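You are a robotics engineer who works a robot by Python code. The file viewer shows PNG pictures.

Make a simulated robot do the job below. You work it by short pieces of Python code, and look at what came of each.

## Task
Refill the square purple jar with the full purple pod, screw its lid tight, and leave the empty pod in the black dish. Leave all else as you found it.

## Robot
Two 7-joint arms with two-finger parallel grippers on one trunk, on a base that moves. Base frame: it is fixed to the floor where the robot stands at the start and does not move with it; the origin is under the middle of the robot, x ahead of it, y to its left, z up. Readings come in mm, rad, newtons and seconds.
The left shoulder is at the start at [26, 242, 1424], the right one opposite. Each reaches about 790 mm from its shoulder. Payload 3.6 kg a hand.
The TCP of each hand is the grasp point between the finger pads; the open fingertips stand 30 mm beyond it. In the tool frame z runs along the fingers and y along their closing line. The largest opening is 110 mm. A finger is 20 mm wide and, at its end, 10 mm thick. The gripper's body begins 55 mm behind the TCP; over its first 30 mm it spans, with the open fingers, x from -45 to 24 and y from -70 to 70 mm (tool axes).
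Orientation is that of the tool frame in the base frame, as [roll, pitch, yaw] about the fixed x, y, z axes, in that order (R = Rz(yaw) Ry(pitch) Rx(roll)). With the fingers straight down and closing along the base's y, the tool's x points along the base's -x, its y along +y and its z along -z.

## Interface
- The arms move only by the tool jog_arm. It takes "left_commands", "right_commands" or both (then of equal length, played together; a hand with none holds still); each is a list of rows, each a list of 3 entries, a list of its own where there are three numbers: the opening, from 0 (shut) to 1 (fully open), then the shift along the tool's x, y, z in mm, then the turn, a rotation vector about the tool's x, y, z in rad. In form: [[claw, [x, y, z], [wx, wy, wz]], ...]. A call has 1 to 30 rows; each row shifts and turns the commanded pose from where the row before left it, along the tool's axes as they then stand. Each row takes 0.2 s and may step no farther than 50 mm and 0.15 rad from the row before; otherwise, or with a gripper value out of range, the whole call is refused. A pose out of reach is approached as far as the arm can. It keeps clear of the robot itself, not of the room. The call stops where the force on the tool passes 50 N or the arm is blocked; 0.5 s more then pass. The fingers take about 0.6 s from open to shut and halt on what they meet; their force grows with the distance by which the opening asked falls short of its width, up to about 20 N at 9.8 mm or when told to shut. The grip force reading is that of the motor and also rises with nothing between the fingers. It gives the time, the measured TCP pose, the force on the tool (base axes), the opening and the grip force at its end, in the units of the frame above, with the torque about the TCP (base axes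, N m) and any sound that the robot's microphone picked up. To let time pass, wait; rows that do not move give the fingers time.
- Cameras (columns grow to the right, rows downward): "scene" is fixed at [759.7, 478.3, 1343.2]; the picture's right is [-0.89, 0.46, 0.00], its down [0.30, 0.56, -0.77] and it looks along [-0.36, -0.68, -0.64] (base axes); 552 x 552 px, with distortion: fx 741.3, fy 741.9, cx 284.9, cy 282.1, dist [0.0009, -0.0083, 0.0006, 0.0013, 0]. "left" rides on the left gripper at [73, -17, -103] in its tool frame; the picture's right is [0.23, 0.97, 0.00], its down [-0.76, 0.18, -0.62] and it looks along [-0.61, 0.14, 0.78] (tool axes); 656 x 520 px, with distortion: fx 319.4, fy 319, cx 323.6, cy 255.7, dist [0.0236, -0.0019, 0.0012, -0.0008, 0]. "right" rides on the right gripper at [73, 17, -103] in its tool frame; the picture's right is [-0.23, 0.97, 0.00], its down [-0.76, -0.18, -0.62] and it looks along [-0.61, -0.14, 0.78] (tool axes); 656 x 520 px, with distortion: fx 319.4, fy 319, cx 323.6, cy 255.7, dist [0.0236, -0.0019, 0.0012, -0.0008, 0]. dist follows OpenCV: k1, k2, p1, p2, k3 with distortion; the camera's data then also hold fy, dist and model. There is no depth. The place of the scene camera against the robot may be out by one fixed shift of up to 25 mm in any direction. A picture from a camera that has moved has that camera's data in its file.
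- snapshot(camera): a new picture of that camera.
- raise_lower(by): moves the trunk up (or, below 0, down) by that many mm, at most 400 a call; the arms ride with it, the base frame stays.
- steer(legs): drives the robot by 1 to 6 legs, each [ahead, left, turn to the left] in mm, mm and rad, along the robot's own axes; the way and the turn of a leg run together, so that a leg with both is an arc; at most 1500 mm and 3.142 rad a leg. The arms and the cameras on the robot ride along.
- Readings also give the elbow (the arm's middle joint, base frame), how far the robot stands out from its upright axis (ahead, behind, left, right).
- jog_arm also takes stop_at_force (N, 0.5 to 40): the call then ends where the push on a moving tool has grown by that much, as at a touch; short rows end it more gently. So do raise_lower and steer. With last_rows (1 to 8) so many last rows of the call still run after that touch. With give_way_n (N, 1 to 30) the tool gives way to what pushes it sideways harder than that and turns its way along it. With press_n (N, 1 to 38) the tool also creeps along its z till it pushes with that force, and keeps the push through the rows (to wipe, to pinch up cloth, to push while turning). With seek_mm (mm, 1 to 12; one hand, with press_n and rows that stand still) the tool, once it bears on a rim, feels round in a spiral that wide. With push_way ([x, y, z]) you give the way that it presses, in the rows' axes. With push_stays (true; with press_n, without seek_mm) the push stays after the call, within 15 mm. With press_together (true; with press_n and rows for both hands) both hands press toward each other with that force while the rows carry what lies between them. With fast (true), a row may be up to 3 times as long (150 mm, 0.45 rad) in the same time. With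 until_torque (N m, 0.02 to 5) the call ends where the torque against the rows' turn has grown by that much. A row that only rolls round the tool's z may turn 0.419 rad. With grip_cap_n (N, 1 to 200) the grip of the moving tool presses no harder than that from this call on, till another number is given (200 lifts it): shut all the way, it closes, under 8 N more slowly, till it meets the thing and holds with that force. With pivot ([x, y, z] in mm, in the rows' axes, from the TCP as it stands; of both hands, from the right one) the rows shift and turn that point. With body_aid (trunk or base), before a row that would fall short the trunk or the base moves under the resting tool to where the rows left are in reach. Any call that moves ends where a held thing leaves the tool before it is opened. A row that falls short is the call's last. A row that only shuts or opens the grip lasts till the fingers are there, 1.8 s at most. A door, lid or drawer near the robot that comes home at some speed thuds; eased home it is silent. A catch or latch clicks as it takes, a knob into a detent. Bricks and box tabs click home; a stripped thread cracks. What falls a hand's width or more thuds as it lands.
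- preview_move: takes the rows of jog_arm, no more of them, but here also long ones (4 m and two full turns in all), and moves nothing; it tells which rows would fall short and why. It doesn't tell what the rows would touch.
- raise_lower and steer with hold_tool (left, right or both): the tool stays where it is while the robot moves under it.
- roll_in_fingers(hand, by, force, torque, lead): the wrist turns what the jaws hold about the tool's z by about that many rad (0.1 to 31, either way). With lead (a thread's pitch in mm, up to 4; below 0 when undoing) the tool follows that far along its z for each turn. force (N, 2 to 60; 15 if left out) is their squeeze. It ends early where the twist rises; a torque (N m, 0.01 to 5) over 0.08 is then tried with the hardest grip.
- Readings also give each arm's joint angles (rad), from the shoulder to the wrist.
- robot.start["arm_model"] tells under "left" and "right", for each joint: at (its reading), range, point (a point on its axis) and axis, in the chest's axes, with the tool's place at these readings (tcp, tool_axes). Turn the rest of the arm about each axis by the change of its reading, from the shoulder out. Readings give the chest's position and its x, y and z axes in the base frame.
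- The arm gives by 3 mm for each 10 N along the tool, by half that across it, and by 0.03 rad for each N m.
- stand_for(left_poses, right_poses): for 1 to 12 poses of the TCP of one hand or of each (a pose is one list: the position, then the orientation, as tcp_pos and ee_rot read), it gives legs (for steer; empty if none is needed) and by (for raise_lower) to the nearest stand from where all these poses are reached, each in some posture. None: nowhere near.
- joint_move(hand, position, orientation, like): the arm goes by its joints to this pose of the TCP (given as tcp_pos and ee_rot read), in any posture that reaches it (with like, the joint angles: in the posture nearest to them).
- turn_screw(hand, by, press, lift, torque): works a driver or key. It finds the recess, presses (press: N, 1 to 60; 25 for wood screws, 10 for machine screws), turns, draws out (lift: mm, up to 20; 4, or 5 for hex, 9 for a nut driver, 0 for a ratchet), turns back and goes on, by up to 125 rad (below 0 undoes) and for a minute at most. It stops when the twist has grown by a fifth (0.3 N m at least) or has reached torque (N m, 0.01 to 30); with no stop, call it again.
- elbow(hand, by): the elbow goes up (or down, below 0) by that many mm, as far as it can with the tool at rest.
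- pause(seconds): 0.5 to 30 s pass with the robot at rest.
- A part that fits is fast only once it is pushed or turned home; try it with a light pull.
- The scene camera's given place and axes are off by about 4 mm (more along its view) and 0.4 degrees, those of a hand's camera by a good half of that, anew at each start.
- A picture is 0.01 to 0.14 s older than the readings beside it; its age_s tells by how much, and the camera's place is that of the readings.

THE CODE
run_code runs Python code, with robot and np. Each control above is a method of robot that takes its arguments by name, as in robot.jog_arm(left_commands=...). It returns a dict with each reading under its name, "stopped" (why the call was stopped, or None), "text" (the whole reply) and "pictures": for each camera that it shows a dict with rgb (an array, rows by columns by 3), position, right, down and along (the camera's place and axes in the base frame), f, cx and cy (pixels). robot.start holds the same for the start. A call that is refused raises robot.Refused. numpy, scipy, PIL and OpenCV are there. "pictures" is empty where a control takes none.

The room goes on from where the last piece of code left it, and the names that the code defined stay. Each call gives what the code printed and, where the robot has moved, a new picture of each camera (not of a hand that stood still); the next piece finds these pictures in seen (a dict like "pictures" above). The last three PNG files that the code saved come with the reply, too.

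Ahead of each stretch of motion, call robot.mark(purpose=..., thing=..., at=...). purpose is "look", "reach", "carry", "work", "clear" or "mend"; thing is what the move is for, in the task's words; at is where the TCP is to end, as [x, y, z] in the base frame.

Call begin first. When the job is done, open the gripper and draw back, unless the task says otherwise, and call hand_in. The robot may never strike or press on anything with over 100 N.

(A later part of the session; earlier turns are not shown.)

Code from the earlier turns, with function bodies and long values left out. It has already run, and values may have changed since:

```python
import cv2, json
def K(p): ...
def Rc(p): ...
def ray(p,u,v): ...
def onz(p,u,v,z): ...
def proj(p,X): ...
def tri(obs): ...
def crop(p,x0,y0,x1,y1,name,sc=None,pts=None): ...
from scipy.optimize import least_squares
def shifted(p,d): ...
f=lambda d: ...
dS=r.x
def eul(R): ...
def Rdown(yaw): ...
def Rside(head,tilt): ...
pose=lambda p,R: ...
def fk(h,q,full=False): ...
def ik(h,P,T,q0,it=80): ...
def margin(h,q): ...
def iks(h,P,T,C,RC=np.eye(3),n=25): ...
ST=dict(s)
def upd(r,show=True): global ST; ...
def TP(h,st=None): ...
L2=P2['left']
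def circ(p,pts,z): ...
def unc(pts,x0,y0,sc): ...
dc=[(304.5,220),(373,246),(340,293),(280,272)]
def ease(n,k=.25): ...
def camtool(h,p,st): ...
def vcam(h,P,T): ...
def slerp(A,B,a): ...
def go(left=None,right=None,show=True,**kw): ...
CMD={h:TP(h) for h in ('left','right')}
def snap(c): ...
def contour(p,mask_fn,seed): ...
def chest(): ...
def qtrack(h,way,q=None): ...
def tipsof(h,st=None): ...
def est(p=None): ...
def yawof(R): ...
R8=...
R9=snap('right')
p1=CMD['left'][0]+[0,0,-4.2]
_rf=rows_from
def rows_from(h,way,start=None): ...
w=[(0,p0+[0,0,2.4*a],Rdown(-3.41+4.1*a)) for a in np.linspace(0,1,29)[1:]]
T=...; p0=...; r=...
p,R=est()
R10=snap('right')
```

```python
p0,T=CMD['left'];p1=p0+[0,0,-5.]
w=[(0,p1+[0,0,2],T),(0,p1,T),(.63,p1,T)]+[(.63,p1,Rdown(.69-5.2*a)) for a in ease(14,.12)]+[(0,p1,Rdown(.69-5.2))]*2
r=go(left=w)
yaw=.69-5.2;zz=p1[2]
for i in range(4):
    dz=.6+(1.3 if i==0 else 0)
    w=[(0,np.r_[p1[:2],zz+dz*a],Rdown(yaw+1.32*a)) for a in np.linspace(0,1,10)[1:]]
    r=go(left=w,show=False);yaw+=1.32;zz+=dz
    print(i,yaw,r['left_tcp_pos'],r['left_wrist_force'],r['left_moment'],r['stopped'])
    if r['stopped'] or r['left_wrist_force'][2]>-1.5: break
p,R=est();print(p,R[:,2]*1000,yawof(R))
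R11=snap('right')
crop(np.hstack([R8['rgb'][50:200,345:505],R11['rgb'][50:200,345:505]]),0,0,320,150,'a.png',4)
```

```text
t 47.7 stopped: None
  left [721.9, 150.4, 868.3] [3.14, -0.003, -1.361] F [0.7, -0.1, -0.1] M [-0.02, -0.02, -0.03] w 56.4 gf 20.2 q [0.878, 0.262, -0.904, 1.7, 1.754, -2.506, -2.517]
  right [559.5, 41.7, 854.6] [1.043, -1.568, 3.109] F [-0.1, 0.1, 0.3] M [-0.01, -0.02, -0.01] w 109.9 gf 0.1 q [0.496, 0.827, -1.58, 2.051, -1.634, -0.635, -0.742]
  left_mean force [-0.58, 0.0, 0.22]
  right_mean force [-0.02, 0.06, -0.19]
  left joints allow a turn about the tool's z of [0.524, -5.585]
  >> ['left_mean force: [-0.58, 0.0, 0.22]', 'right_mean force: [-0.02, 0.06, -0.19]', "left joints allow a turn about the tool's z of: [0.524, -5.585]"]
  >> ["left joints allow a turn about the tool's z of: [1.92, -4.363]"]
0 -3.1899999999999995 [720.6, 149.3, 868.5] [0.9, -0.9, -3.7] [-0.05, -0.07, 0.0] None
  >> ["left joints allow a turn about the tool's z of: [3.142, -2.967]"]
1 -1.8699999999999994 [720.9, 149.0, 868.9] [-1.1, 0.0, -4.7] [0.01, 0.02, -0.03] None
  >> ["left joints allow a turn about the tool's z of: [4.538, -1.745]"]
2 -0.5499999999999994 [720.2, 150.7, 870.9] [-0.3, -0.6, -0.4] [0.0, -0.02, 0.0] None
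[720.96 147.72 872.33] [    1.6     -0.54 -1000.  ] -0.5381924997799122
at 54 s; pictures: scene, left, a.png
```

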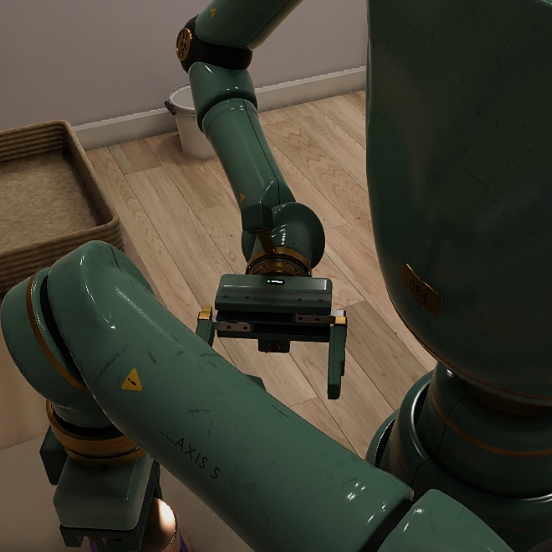

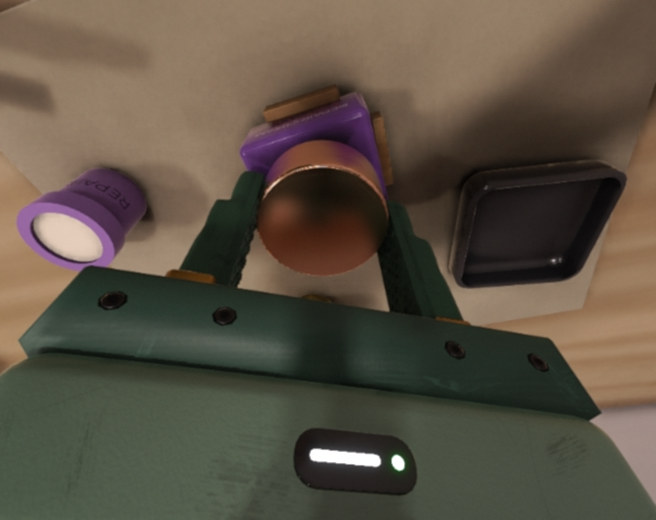

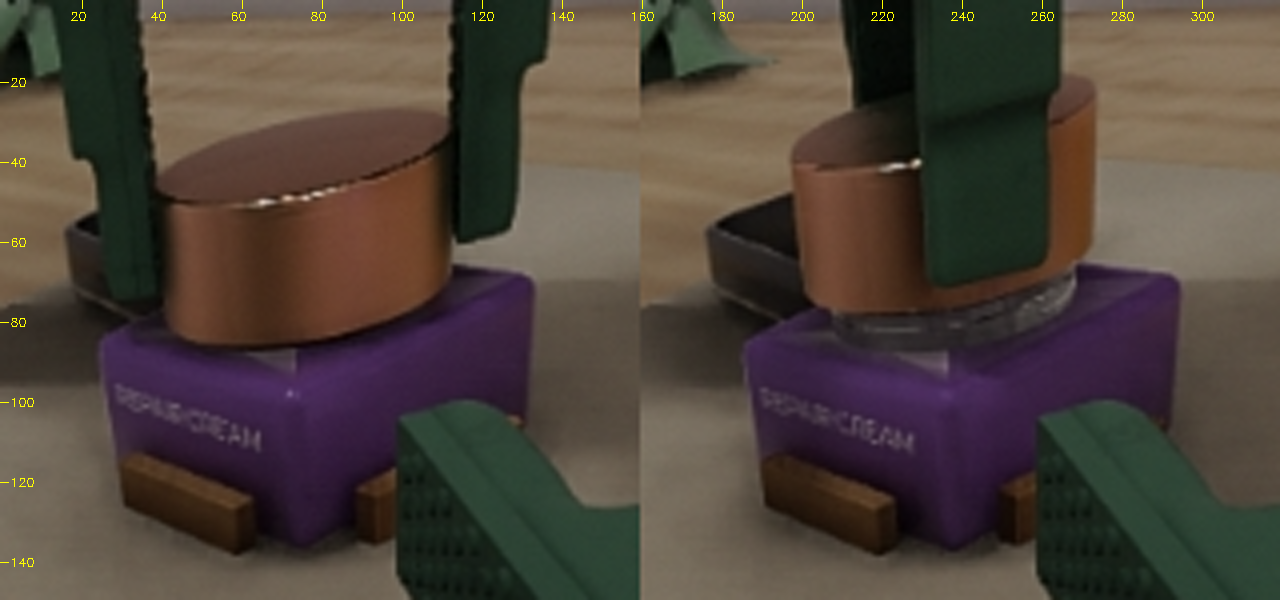

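```python
from scipy.interpolate import CubicSpline
def arch(p0,p1,up0,up1,ztop,y0,y1,g0,g1,step=22,nmin=8):
    # straight up by up0, rounded crossing at ztop, straight down by up1
    p0=np.array(p0,float);p1=np.array(p1,float)
    a=p0+[0,0,up0];d=p1+[0,0,up1];b=np.r_[a[:2],ztop];c=np.r_[d[:2],ztop]
    t=np.linspace(0,1,100)[:,None]
    pts=np.vstack([p0+(a-p0)*t[:-1],(1-t)**3*a+3*(1-t)**2*t*b+3*(1-t)*t**2*c+t**3*d,d+(p1-d)*t[1:]])
    L=np.r_[0,np.cumsum(np.linalg.norm(np.diff(pts,axis=0),axis=1)+1e-9)]
    n=max(nmin,int(np.ceil(L[-1]/step)))
    while True:
        ss=ease(n,.35)*L[-1];f=np.clip((ss-L[99]*.6)/(L[198]-L[99]*.6),0,1)
        if np.abs(np.diff(np.r_[0,f])*(y1-y0)).max()<.148: break
        n+=1
    return [(g0+(g1-g0)*k,np.array([np.interp(x,L,pts[:,i]) for i in range(3)]),Rdown(y0+(y1-y0)*k)) for x,k in zip(ss,f)]
L11=seen['left']
print(CMD['left'][0],yaw)
LID=np.array([680,252.])
w=arch(CMD['left'][0],np.r_[LID,836],26,15,925,yaw,0.1,0,0,step=18)
print(np.array([x[1] for x in w]),qtrack('left',w))
pv=robot.preview_move(left_commands=rows_from('left',w))['text'];print(pv)
if pv.startswith('every row'):
    robot.mark(purpose='carry',thing='lid of the square purple jar',at=[680,252,828])
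    r=go(left=w[:1],show=False);print(r['left_wrist_force'])
    if r['left_wrist_force'][2]>-2:
        r=go(left=w[1:])
p,R=est();print(p,R[:,2]*1000,yawof(R))
R12=snap('right')
crop(R12,270,60,500,200,'a.png',5)
```

```text
[720.5 147.3 871.2] -0.5499999999999994
[[720.5  147.3  879.6 ]
 [720.5  147.3  893.73]
 [716.98 156.39 909.31]
 [709.26 176.37 914.16]
 [701.31 196.9  912.83]
 [693.69 216.62 906.56]
 [686.95 234.04 894.91]
 [682.11 246.56 877.54]
 [680.15 251.61 858.52]
 [680.   252.   844.4 ]
 [680.   252.   836.  ]] [ 1.01  0.73 -1.25  1.94  1.67 -1.94  1.85]
every row is in reach
  >> ["left joints allow a turn about the tool's z of: [4.538, -1.745]"]
[0.5, 0.1, 0.2]
t 57.1 stopped: None
  left [678.7, 254.4, 835.6] [-3.136, -0.003, -3.041] F [0.2, 0.6, -0.1] M [0.0, 0.03, 0.03] w 56.4 gf 19.6 q [0.995, 0.737, -1.234, 1.944, 1.662, -1.934, 1.834]
  right [559.2, 41.8, 854.6] [1.103, -1.567, 3.05] F [0.5, 0.2, -1.0] M [0.0, 0.0, -0.01] w 109.9 gf 0.0 q [0.496, 0.827, -1.58, 2.049, -1.635, -0.637, -0.738]
  left joints allow a turn about the tool's z of [4.887, -1.047]
  >> ["left joints allow a turn about the tool's z of: [4.887, -1.047]"]
[679.52 253.14 835.39] [  -0.99   -5.96 -999.98] 0.10072866067396591
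at 57 s; pictures: scene, right, left, a.png
```

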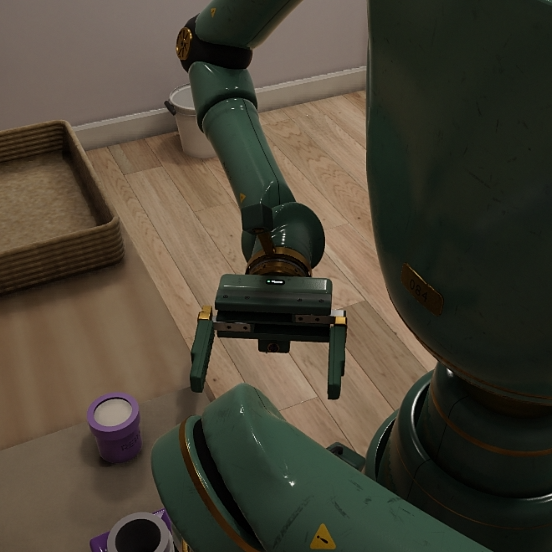

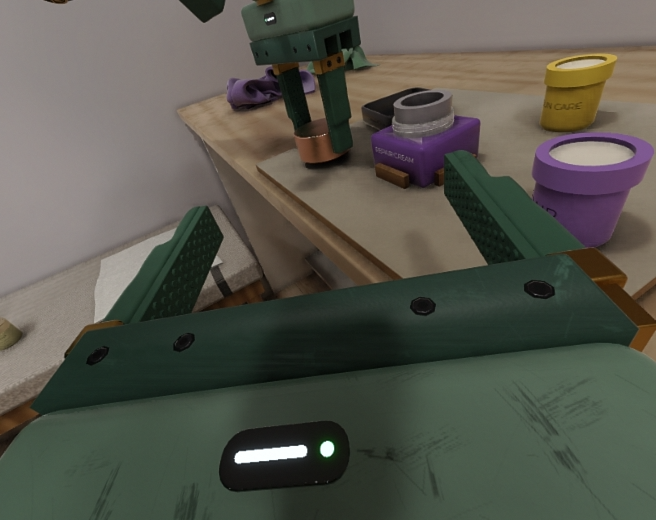

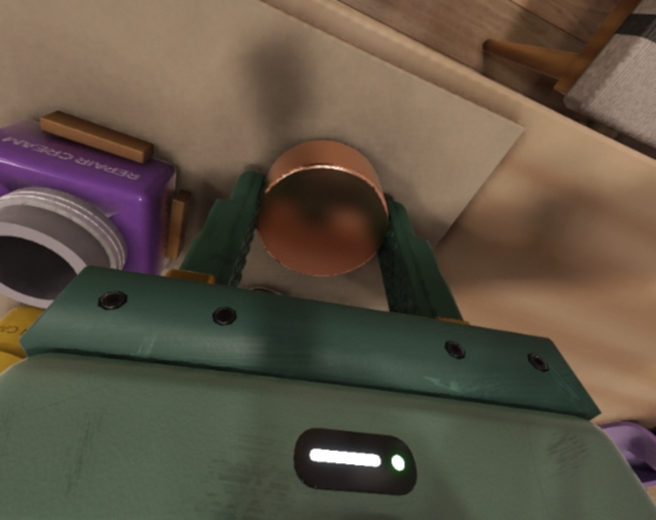

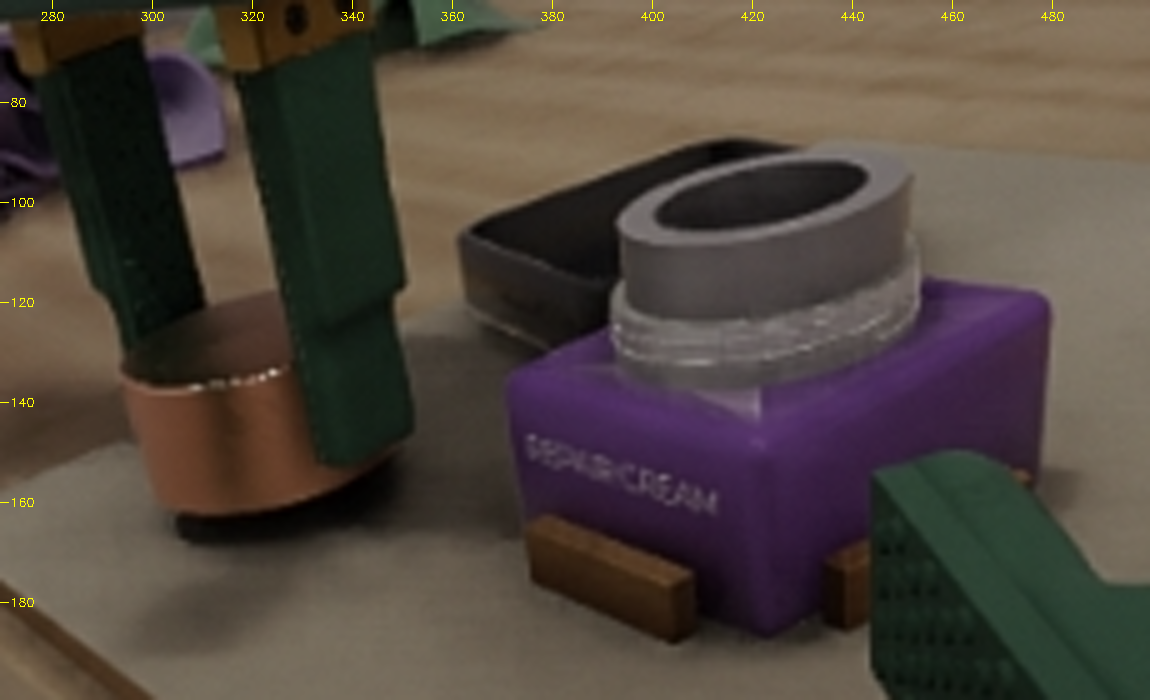

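```python
S12=shifted(seen['scene'],dS);L12=seen['left']
p0,T=CMD['left']
r=go(left=[(0,p0+[0,0,-d],T) for d in (2.5,4.5,6,7.2,8.4,9.6,10.8,12,13.2)],stop_at_force=2.5)
p,R=est();print(p,R[:,2]*1000,yawof(R));LIDP=(p,R)
crop(S12,80,495,190,552,'a.png',10)
crop(L12,0,170,150,320,'b.png',7)
oldR=unc([(616,222),(640,194),(720,164),(820,147),(880,149),(913,172),(885,200),(820,226),(740,243),(660,246)],270,60,5)
for z in (848,850,852,854): print(z,circ(R12,oldR,z))
oldRb=unc([(626,300),(660,316),(720,320),(790,311),(850,290),(895,266)],270,60,5)
for z in (836,838,840,842): print(z,circ(R12,oldRb,z))
```

```text
t 59.3 stopped: stopped in row 9 (left hand): the force on the tool changed by as much as was asked; the commanded pose now lies on the row's line, as far along as the tool got
  left [678.2, 253.2, 826.4] [-3.136, 0.0, -3.034] F [-0.9, -0.6, -0.5] M [-0.01, 0.02, -0.05] w 56.4 gf 20.2 q [0.977, 0.731, -1.236, 1.927, 1.63, -1.913, 1.82]
  right [559.2, 41.7, 854.7] [1.044, -1.566, 3.107] F [-0.6, -0.6, -0.4] M [0.0, 0.03, 0.0] w 109.9 gf 0.1 q [0.497, 0.827, -1.58, 2.049, -1.635, -0.637, -0.738]
  left joints allow a turn about the tool's z of [4.712, -1.047]
  stopped in row 9 (left hand) the force on the tool changed by as much as was asked; the commanded pose now lies on the row's line, as far along as the tool got
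  >> ["left joints allow a turn about the tool's z of: [4.712, -1.047]", "stopped in row 9 (left hand): the force on the tool changed by as much as was asked; the commanded pose now lies on the row's line, as far along as the tool got"]
[680.17 253.42 827.15] [  -0.27   -5.47 -999.99] 0.10962376597034952
848 (array([727.79, 155.79,  23.84]), np.float64(0.61))
850 (array([722.6 , 150.53,  23.25]), np.float64(0.59))
852 (array([717.4 , 145.26,  22.65]), np.float64(0.58))
854 (array([712.21, 139.99,  22.06]), np.float64(0.56))
836 (array([727.78, 156.  ,  22.45]), np.float64(0.57))
838 (array([723.26, 151.42,  21.97]), np.float64(0.55))
840 (array([718.75, 146.83,  21.48]), np.float64(0.54))
842 (array([714.23, 142.25,  20.99]), np.float64(0.53))
at 59 s; pictures: scene, right, left, a.png, b.png
```

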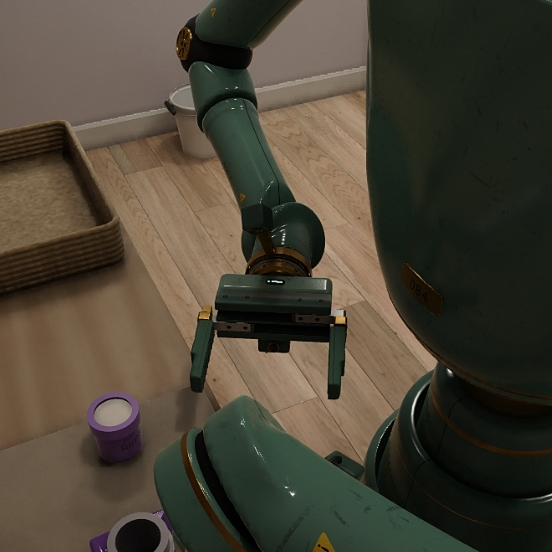

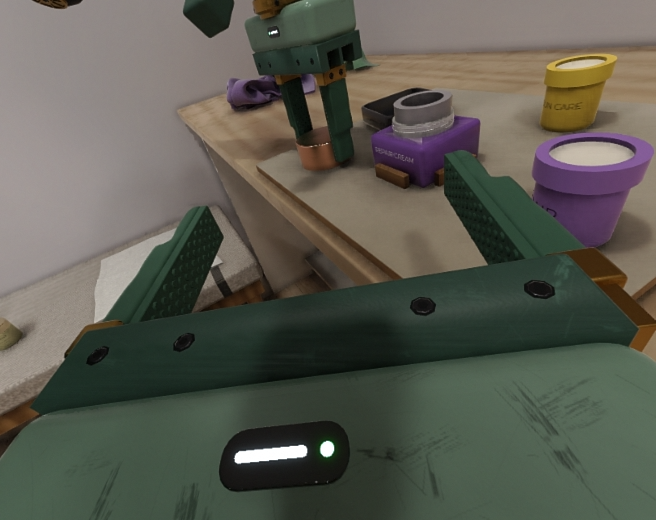

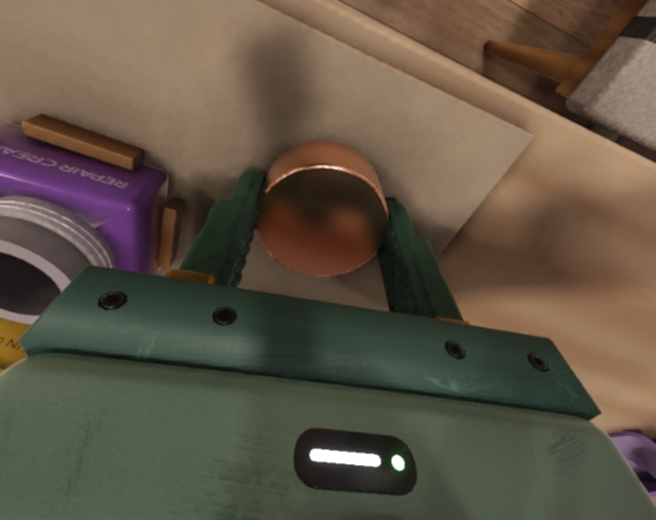

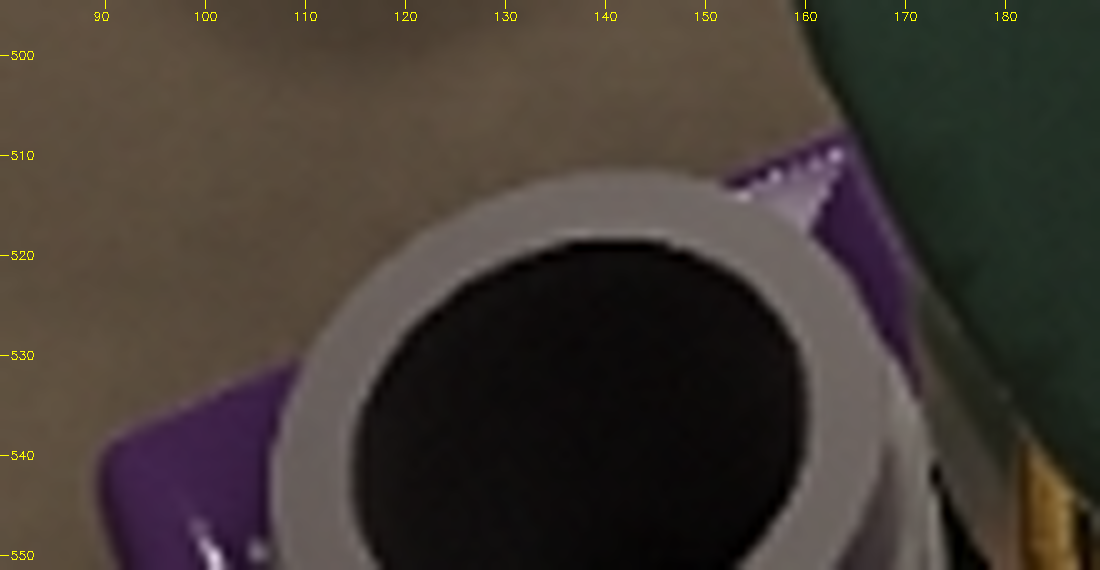

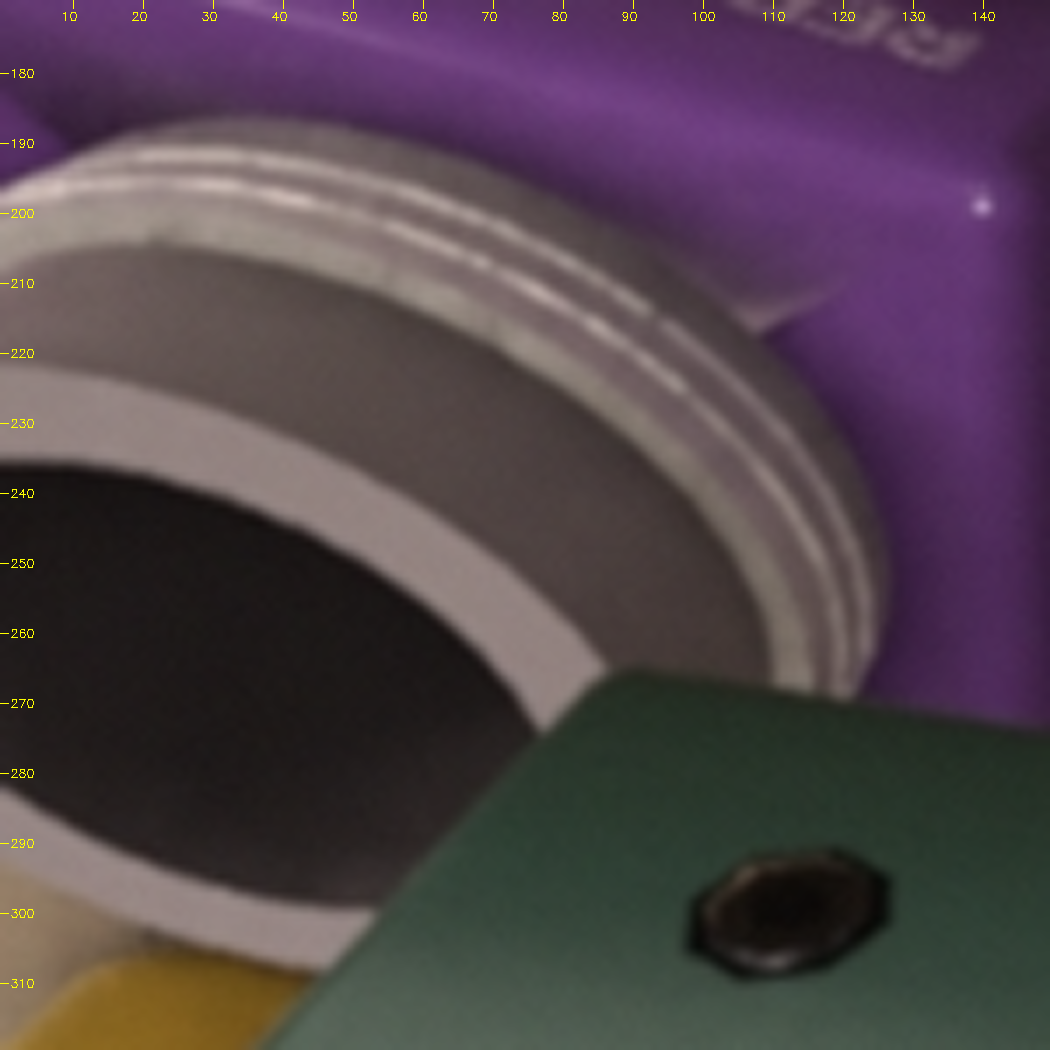

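```python
oldS=unc([(270,480),(300,355),(400,250),(520,188),(630,169),(740,192),(820,240),(884,370),(865,500)],80,495,10)
for z in (845,847): print(z,circ(S12,oldS,z))
pc=np.r_[LID,LIDP[0][2]+.3];CMD['left']=(pc,Rdown(.1))
robot.mark(purpose='clear',thing='lid of the square purple jar',at=[680,252,860])
w=[(.66,pc,Rdown(.1))]+arch(pc,[720.5,148,888],45,3,915,.1,.6,.66,.6,step=20)
print(np.array([x[1] for x in w]))
r=go(left=w[:1],show=False)
robot.mark(purpose='reach',thing='empty pod',at=[720.6,148.6,866.5])
r=go(left=w[1:])
L13=snap('left');p,R=est(L13);print(p,R[:,2]*1000,yawof(R))
crop(L13,245,100,405,260,'a.png',6)
```

```text
845 (array([722.15, 151.11,  22.63]), np.float64(0.35))
847 (array([722.32, 152.4 ,  22.54]), np.float64(0.35))
[[680.   252.   827.45]
 [680.   252.   836.27]
 [680.   252.   851.52]
 [680.01 251.98 873.18]
 [683.82 242.19 892.19]
 [691.1  223.5  902.02]
 [699.08 202.99 906.37]
 [707.23 182.09 906.97]
 [714.97 162.19 903.6 ]
 [719.75 149.92 896.32]
 [720.5  148.   888.  ]]
  >> ['left_mean force: [-0.34, -0.07, 0.07]', 'right_mean force: [-0.14, -0.13, 0.09]', "left joints allow a turn about the tool's z of: [4.712, -1.047]"]
t 62.4 stopped: None
  left [719.8, 148.5, 885.5] [3.141, -0.003, -2.538] F [0.1, 0.5, 0.1] M [-0.02, 0.01, 0.02] w 66.4 gf 0.0 q [1.25, 0.421, -1.354, 1.728, 1.834, -2.021, 2.517]
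  right [559.3, 41.7, 854.7] [1.015, -1.568, 3.136] F [-0.1, -0.7, -0.3] M [0.03, 0.02, -0.02] w 109.9 gf 0.0 q [0.496, 0.826, -1.58, 2.047, -1.637, -0.637, -0.737]
  left joints allow a turn about the tool's z of [5.76, -0.524]
  >> ["left joints allow a turn about the tool's z of: [5.76, -0.524]"]
[720.   147.91 885.76] [   -1.38    -1.27 -1000.  ] 0.6037201091000675
at 62 s; pictures: scene, left, a.png
```

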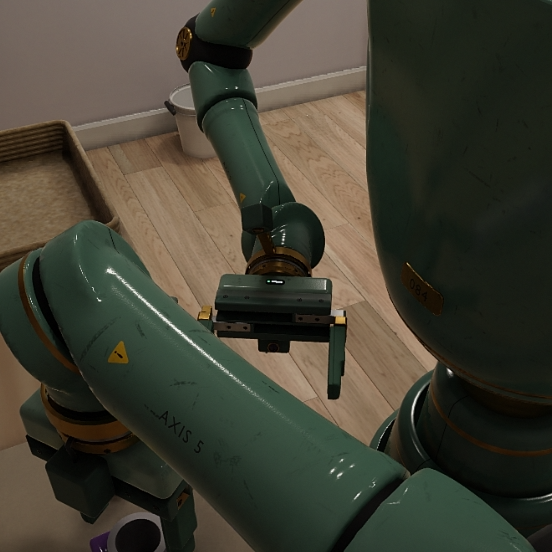

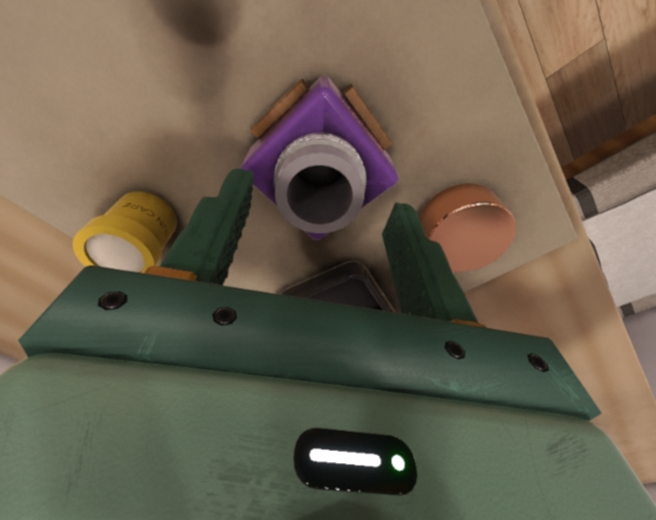

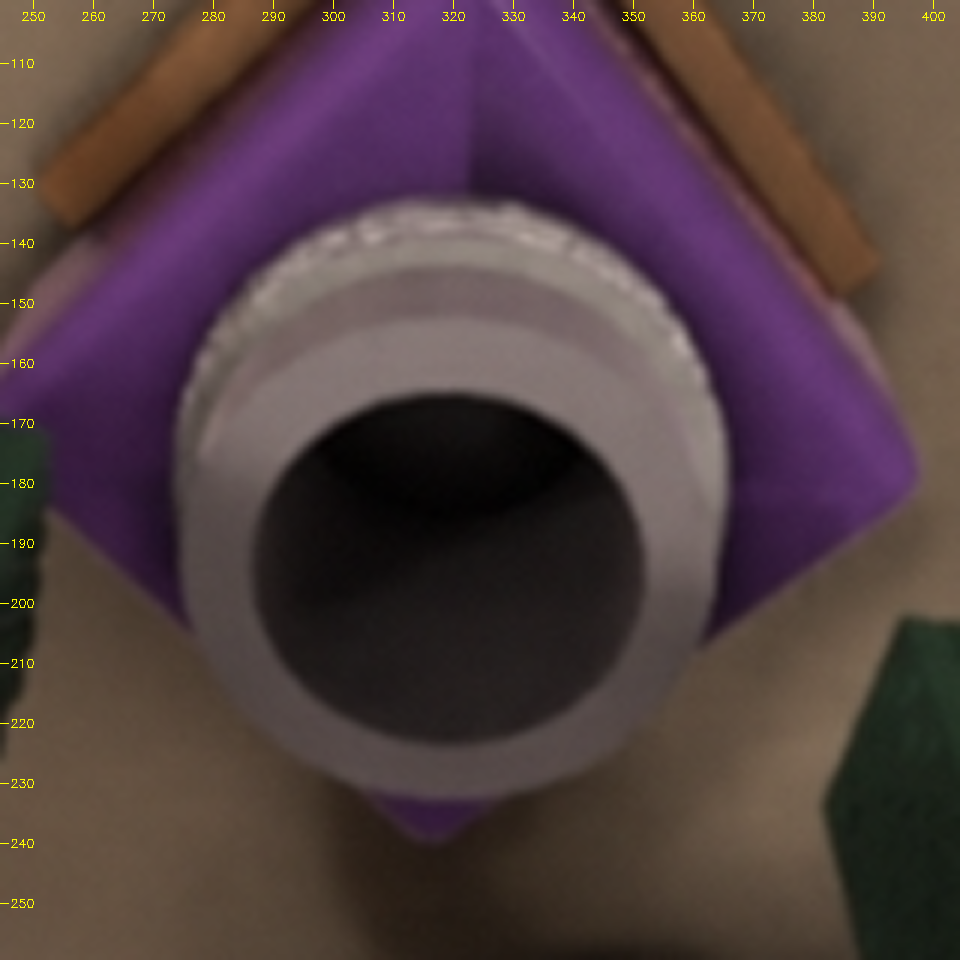

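```python
oldin=unc([(252,570),(275,485),(340,420),(445,392),(550,415),(620,480),(647,575),(620,665),(550,722),(450,745),(350,720),(280,660)],245,100,6)
oldin12=unc([(10,460),(150,474),(300,527),(430,610),(535,730),(370,910),(250,902),(120,860),(10,792)],0,170,7)
for z in (844,846,848): print(z,circ(L13,oldin,z),circ(L12,oldin12,z))
OFF=est(L13)[0]-CMD['left'][0];print('off',OFF)
c=circ(L13,oldin,846)[0][:2]+Rdown(.6)[:2,1]*1.0;print(c)
tgt=np.r_[c,866.5]-np.r_[OFF[:2],-1.2]
p0=CMD['left'][0]
r=go(left=[(.6-.08*a,p0+(tgt-p0)*a,Rdown(.6)) for a in (.35,.75,1)])
L14=snap('left');p,R=est(L14);print(p,R[:,2]*1000,yawof(R))
R14=snap('right');crop(R14,360,60,490,170,'a.png',8)
```

```text
844 (array([722.78, 147.96,  16.56]), np.float64(0.24)) (array([723.5 , 148.42,  16.54]), np.float64(0.37))
846 (array([722.05, 147.2 ,  16.33]), np.float64(0.23)) (array([721.07, 150.13,  16.19]), np.float64(0.36))
848 (array([721.31, 146.43,  16.1 ]), np.float64(0.23)) (array([718.64, 151.85,  15.84]), np.float64(0.35))
off [-0.5  -0.09 -2.24]
[721.48 148.02]
t 63.7 stopped: None
  left [722.6, 150.9, 866.3] [-3.139, 0.0, -2.537] F [-0.3, 0.0, -0.1] M [0.01, 0.03, 0.0] w 56.2 gf 0.0 q [1.208, 0.414, -1.354, 1.698, 1.77, -1.983, 2.473]
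  right [559.3, 41.6, 854.6] [1.07, -1.568, 3.082] F [-0.4, -0.8, 0.0] M [0.02, -0.01, -0.03] w 109.9 gf 0.0 q [0.497, 0.826, -1.58, 2.047, -1.637, -0.637, -0.737]
  left joints allow a turn about the tool's z of [5.585, -0.524]
  >> ["left joints allow a turn about the tool's z of: [5.585, -0.524]"]
[721.5  150.1  866.74] [   1.21   -4.   -999.99] 0.6031688720508309
at 64 s; pictures: scene, right, left, a.png
```

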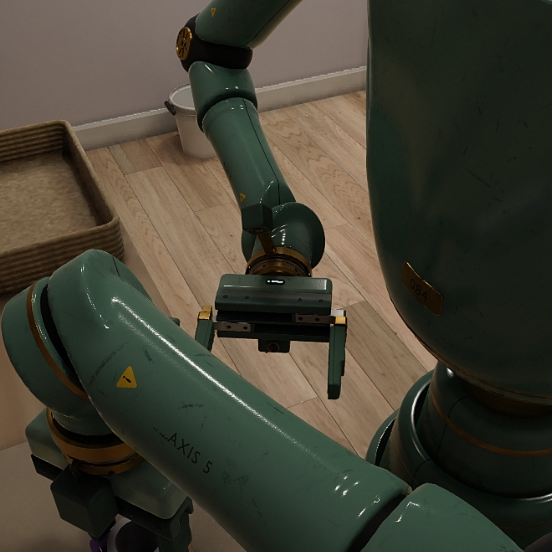

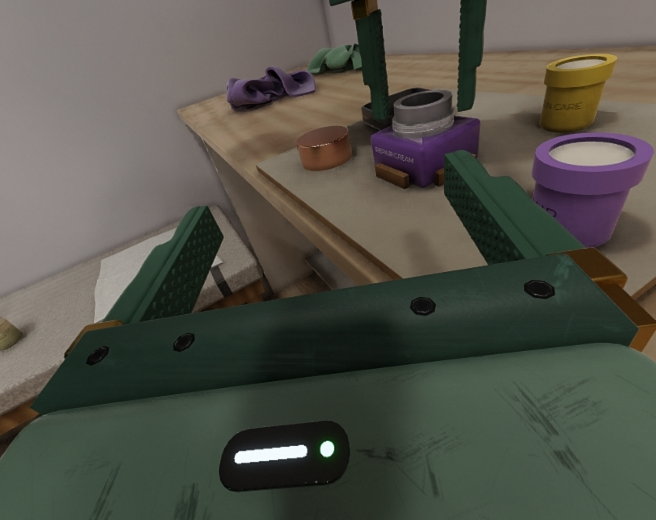

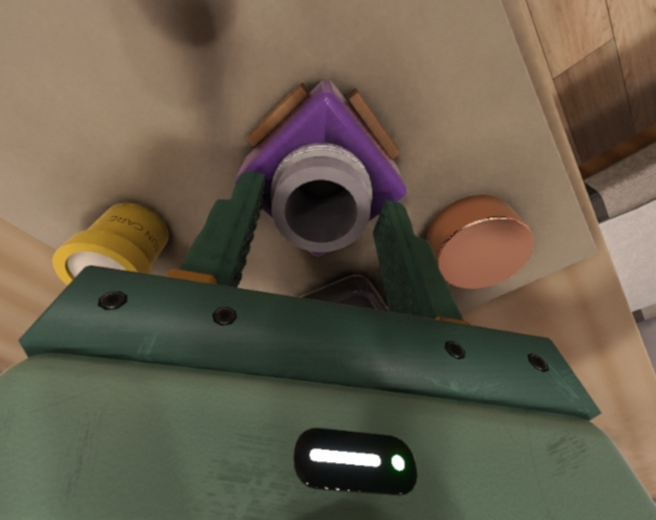

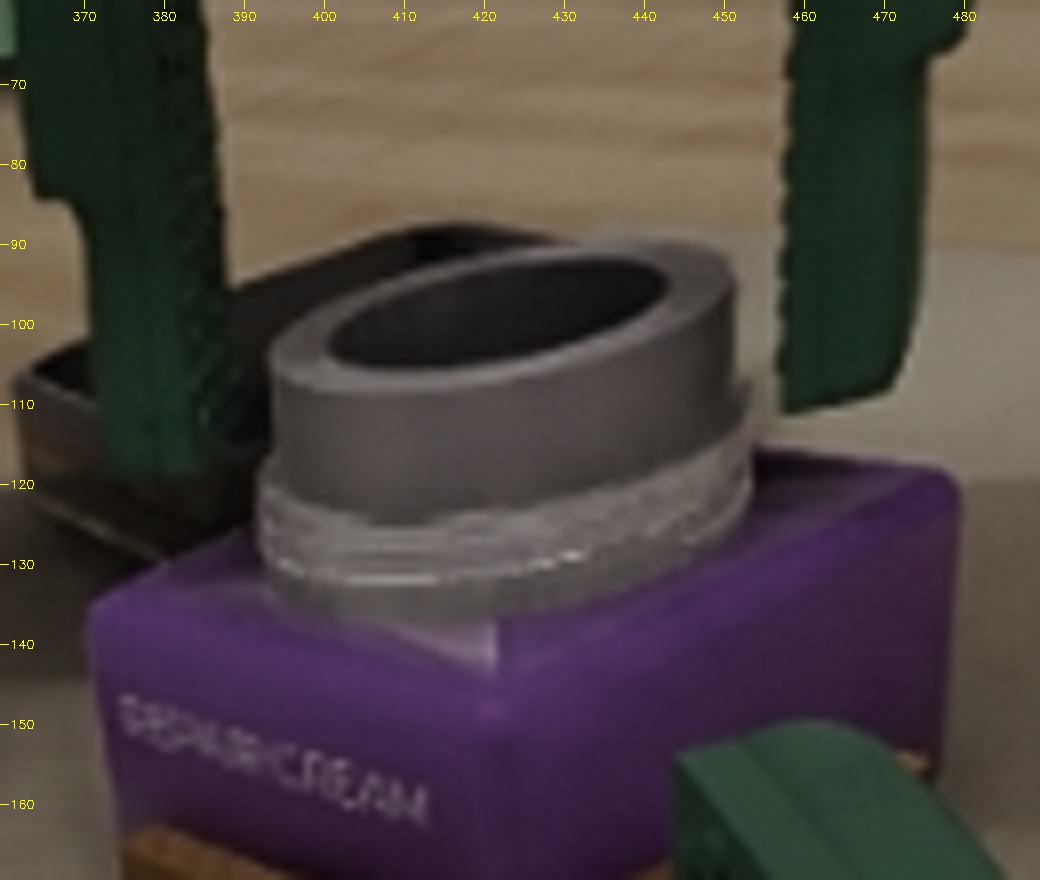

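```python
def edgefit(p,cam,c0,z,r0,dr=2.5,sign=0,ang=None,ch=None):
    g=p['rgb'].astype(np.float32);g=g.mean(2) if ch is None else g[...,ch];g=cv2.GaussianBlur(g,(0,0),.7)
    from scipy.ndimage import map_coordinates as mc
    pts=[]
    for a in (np.linspace(0,2*np.pi,72,endpoint=False) if ang is None else ang):
        rr=np.linspace(r0-dr,r0+dr,61);uv=proj(cam,np.c_[c0[0]+rr*np.cos(a),c0[1]+rr*np.sin(a),np.full(61,z)])
        v=mc(g,[uv[:,1],uv[:,0]],order=1);d=np.gradient(cv2.GaussianBlur(v[:,None],(0,0),2)[:,0]);d=np.abs(d) if sign==0 else d*sign
        k=np.argmax(d);pts.append((c0[0]+rr[k]*np.cos(a),c0[1]+rr[k]*np.sin(a)))
    X=np.array(pts);r=least_squares(lambda a:np.linalg.norm(X-a[:2],axis=1)-a[2],np.r_[c0[:2],r0],loss='cauchy',f_scale=.2)
    return r.x,np.median(np.abs(r.fun)).round(2)
TC=vcam('left',[0,0,0],np.eye(3))
for z in (19,21): print('old pod in tool',z,edgefit(L14,TC,[0,-1],z,16.3,3,1))
robot.mark(purpose='work',thing='empty pod',at=[721.5,148.5,915])
p0,T=CMD['left'];PODC=p0.copy()
r=go(left=[(0,p0,T)]*3)
L15=snap('left');print(est(L15)[0]);ST15=dict(ST)
for z in (19,21): print('old pod in tool',z,edgefit(L15,TC,[0,-1],z,16.3,3,1))
r=go(left=[(0,p0+[0,0,d],T) for d in (2,4,6)])
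R15=snap('right');crop(R15,360,60,490,200,'a.png',7)
```

```text
old pod in tool 19 (array([ 1.46, -1.69, 15.94]), np.float64(0.04))
old pod in tool 21 (array([ 0.28, -1.45, 16.19]), np.float64(0.04))
t 65.3 stopped: None
  left [722.2, 151.4, 866.8] [-3.138, -0.001, -2.538] F [0.2, -0.4, 1.0] M [-0.04, -0.02, 0.0] w 43.8 gf 20.0 q [1.21, 0.417, -1.354, 1.702, 1.772, -1.983, 2.473]
  right [559.3, 41.6, 854.7] [1.031, -1.567, 3.122] F [0.0, -0.1, -0.9] M [0.01, 0.01, 0.0] w 109.9 gf 0.1 q [0.497, 0.826, -1.58, 2.047, -1.637, -0.637, -0.737]
  left_mean force [0.3, -0.19, 0.61]
  right_mean force [-0.14, 0.14, -0.02]
  left joints allow a turn about the tool's z of [5.585, -0.524]
  >> ['left_mean force: [0.3, -0.19, 0.61]', 'right_mean force: [-0.14, 0.14, -0.02]', "left joints allow a turn about the tool's z of: [5.585, -0.524]"]
[720.15 148.77 867.65]
old pod in tool 19 (array([ 1.22, -0.86, 15.87]), np.float64(0.08))
old pod in tool 21 (array([ 0.05, -0.58, 16.13]), np.float64(0.07))
t 66.2 stopped: None
  left [720.9, 151.0, 873.3] [-3.138, -0.003, -2.537] F [0.4, 0.0, -0.4] M [0.0, 0.0, -0.01] w 43.8 gf 20.8 q [1.222, 0.417, -1.356, 1.709, 1.789, -1.991, 2.485]
  right [559.3, 41.7, 854.7] [1.048, -1.567, 3.103] F [0.1, 0.3, 0.2] M [0.05, -0.02, 0.03] w 109.9 gf 0.2 q [0.497, 0.826, -1.58, 2.047, -1.637, -0.637, -0.737]
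  left joints allow a turn about the tool's z of [5.585, -0.524]
  >> ["left joints allow a turn about the tool's z of: [5.585, -0.524]"]
at 66 s; pictures: scene, left, a.png
```

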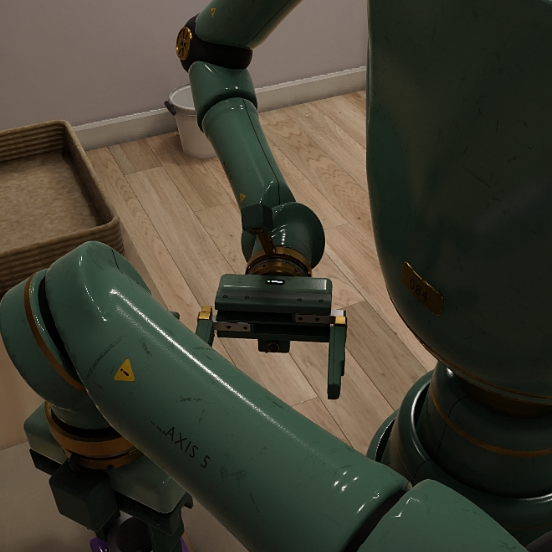

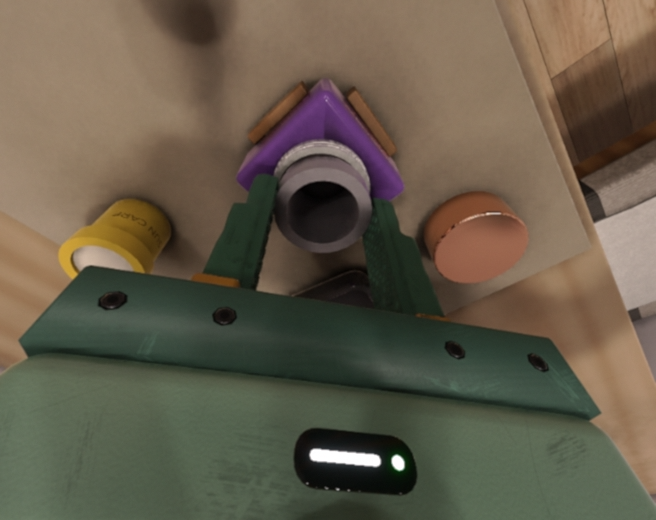

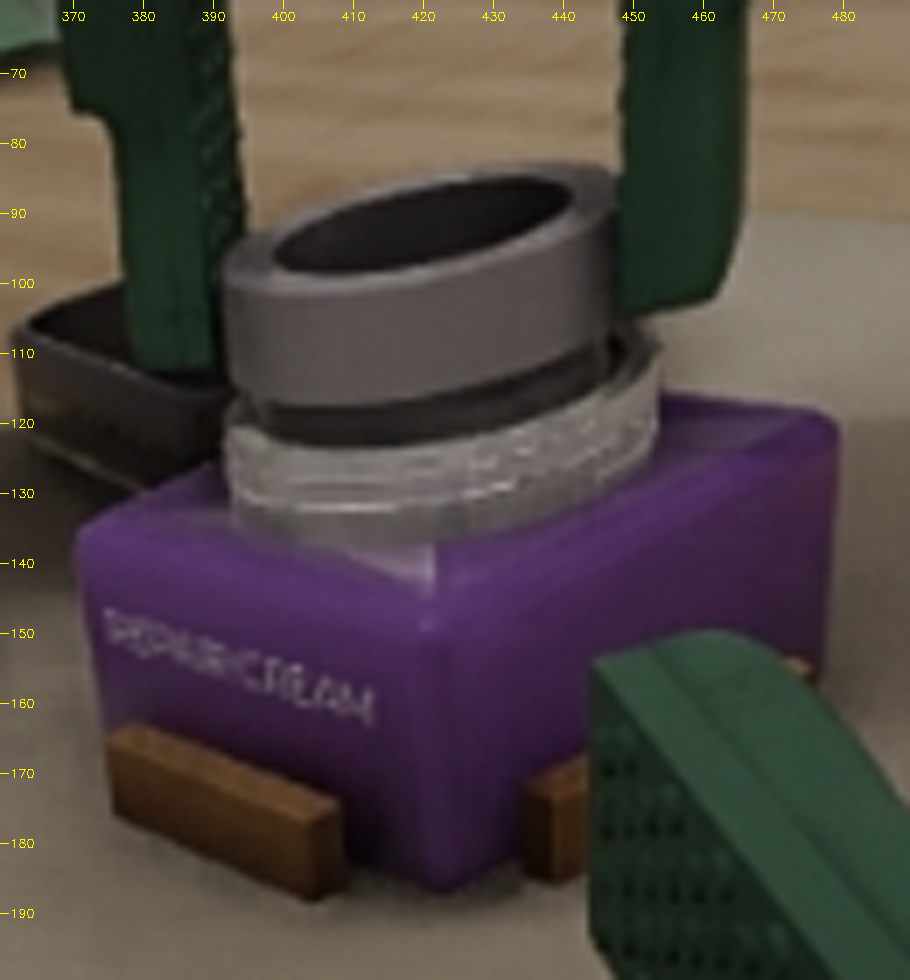

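```python
for z in (808,812,816):
    print(z,np.mean([onz(L2,*a,z) for a in dc],0),np.mean([onz(L11,*a,z) for a in ((460,180),(632,167),(573,284),(447,289))],0))
DISH=np.array([802,258.5])
p0,T=CMD['left']
r=go(left=[(0,PODC+[0,0,d],T) for d in (13,23,34,43,47)],show=False)
print(r['left_tcp_pos'],r['left_wrist_force'],r['left_grip_width'],r['stopped'])
L16=snap('left');R16=snap('right');S16=snap('scene');ST16=dict(ST)
crop(R16,350,10,500,170,'a.png',6)
w=arch(CMD['left'][0],np.r_[DISH+[0,-1],870],2,18,926,.6,.6,0,0,step=20)
print(np.array([x[1] for x in w]))
pv=robot.preview_move(left_commands=rows_from('left',w))['text'];print(pv)
```

```text
808 [803.95 259.64 808.  ] [801.63 256.   808.  ]
812 [800.78 258.86 812.  ] [797.98 253.95 812.  ]
816 [797.61 258.09 816.  ] [794.34 251.91 816.  ]
  >> ["left joints allow a turn about the tool's z of: [5.934, -0.524]"]
[721.8, 151.1, 911.0] [0.4, -1.2, -0.7] 43.8 None
[[725.79 153.33 919.83]
 [735.7  166.87 921.59]
 [749.43 185.64 921.61]
 [763.12 204.36 919.88]
 [776.68 222.89 916.23]
 [789.82 240.85 909.59]
 [800.69 255.7  895.99]
 [802.   257.5  879.51]
 [802.   257.5  870.  ]]
every row is in reach
at 68 s; pictures: scene, right, left, a.png
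```

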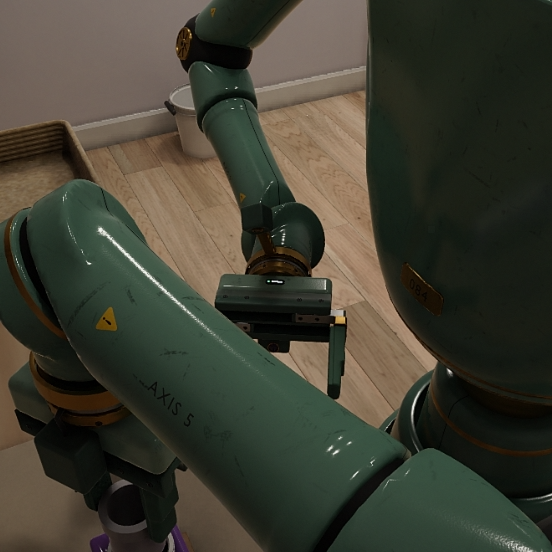

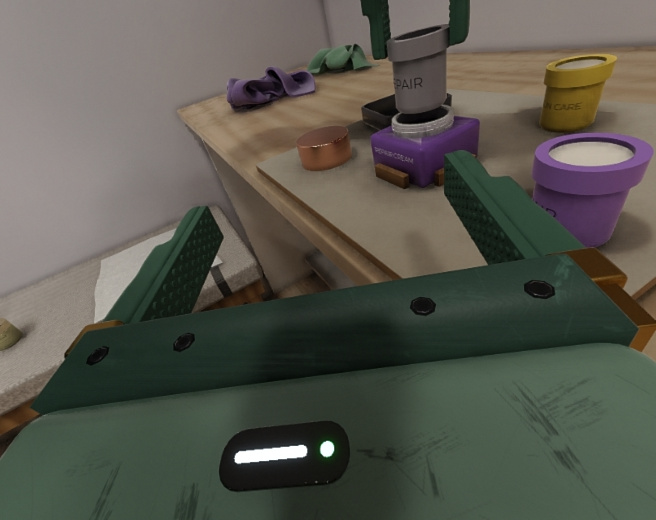

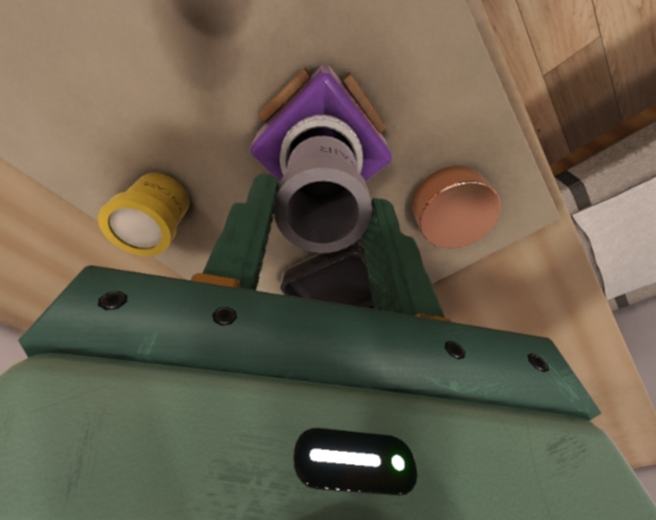

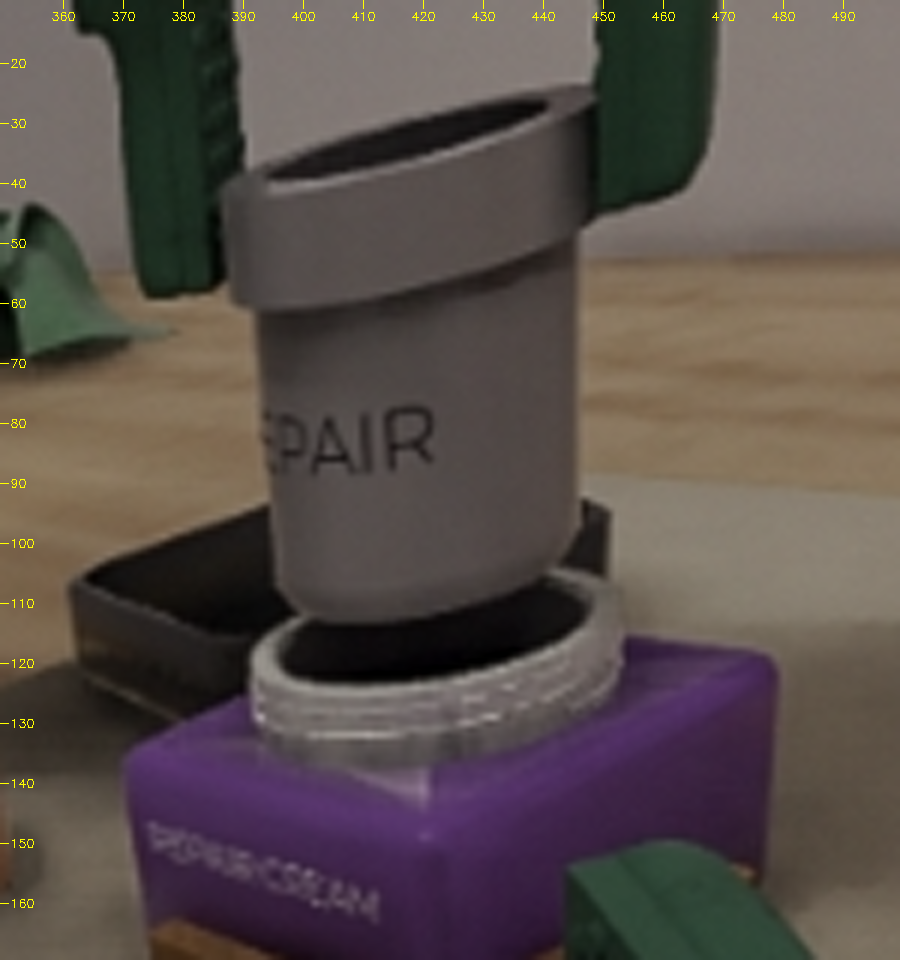

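```python
robot.mark(purpose='carry',thing='empty pod',at=[802,258,861])
r=go(left=w,show=False);print(r['left_tcp_pos'],r['left_wrist_force'],r['stopped'])
if not r['stopped']:
    p0,T=CMD['left'];DISHC=p0.copy()
    r=go(left=[(0,p0+[0,0,-d],T) for d in (2.5,4.5,6,7.2,8.4,9.6,10.8,12,13.2,14.4)],stop_at_force=2.5)
L17=snap('left');print(est(L17)[0])
```

```text
>> ["left joints allow a turn about the tool's z of: [5.061, -0.873]"]
[802.8, 259.7, 866.8] [-0.1, 0.2, 0.5] None
t 71.0 stopped: stopped in row 3 (left hand): the force on the tool changed by as much as was asked; the commanded pose now lies on the row's line, as far along as the tool got
  left [800.9, 261.2, 866.2] [-3.139, -0.001, -2.539] F [-0.4, -0.2, -0.3] M [0.01, -0.02, 0.01] w 43.8 gf 20.5 q [1.183, 0.539, -1.183, 1.44, 1.751, -1.948, 2.039]
  right [559.2, 41.7, 854.7] [1.031, -1.567, 3.12] F [0.2, -0.2, 0.7] M [-0.03, 0.0, 0.01] w 109.9 gf 0.0 q [0.497, 0.826, -1.58, 2.047, -1.637, -0.637, -0.737]
  left joints allow a turn about the tool's z of [5.061, -0.873]
  stopped in row 3 (left hand) the force on the tool changed by as much as was asked; the commanded pose now lies on the row's line, as far along as the tool got
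  >> ["left joints allow a turn about the tool's z of: [5.061, -0.873]", "stopped in row 3 (left hand): the force on the tool changed by as much as was asked; the commanded pose now lies on the row's line, as far along as the tool got"]
[801.43 259.33 865.02]
at 71 s; pictures: scene, left
```

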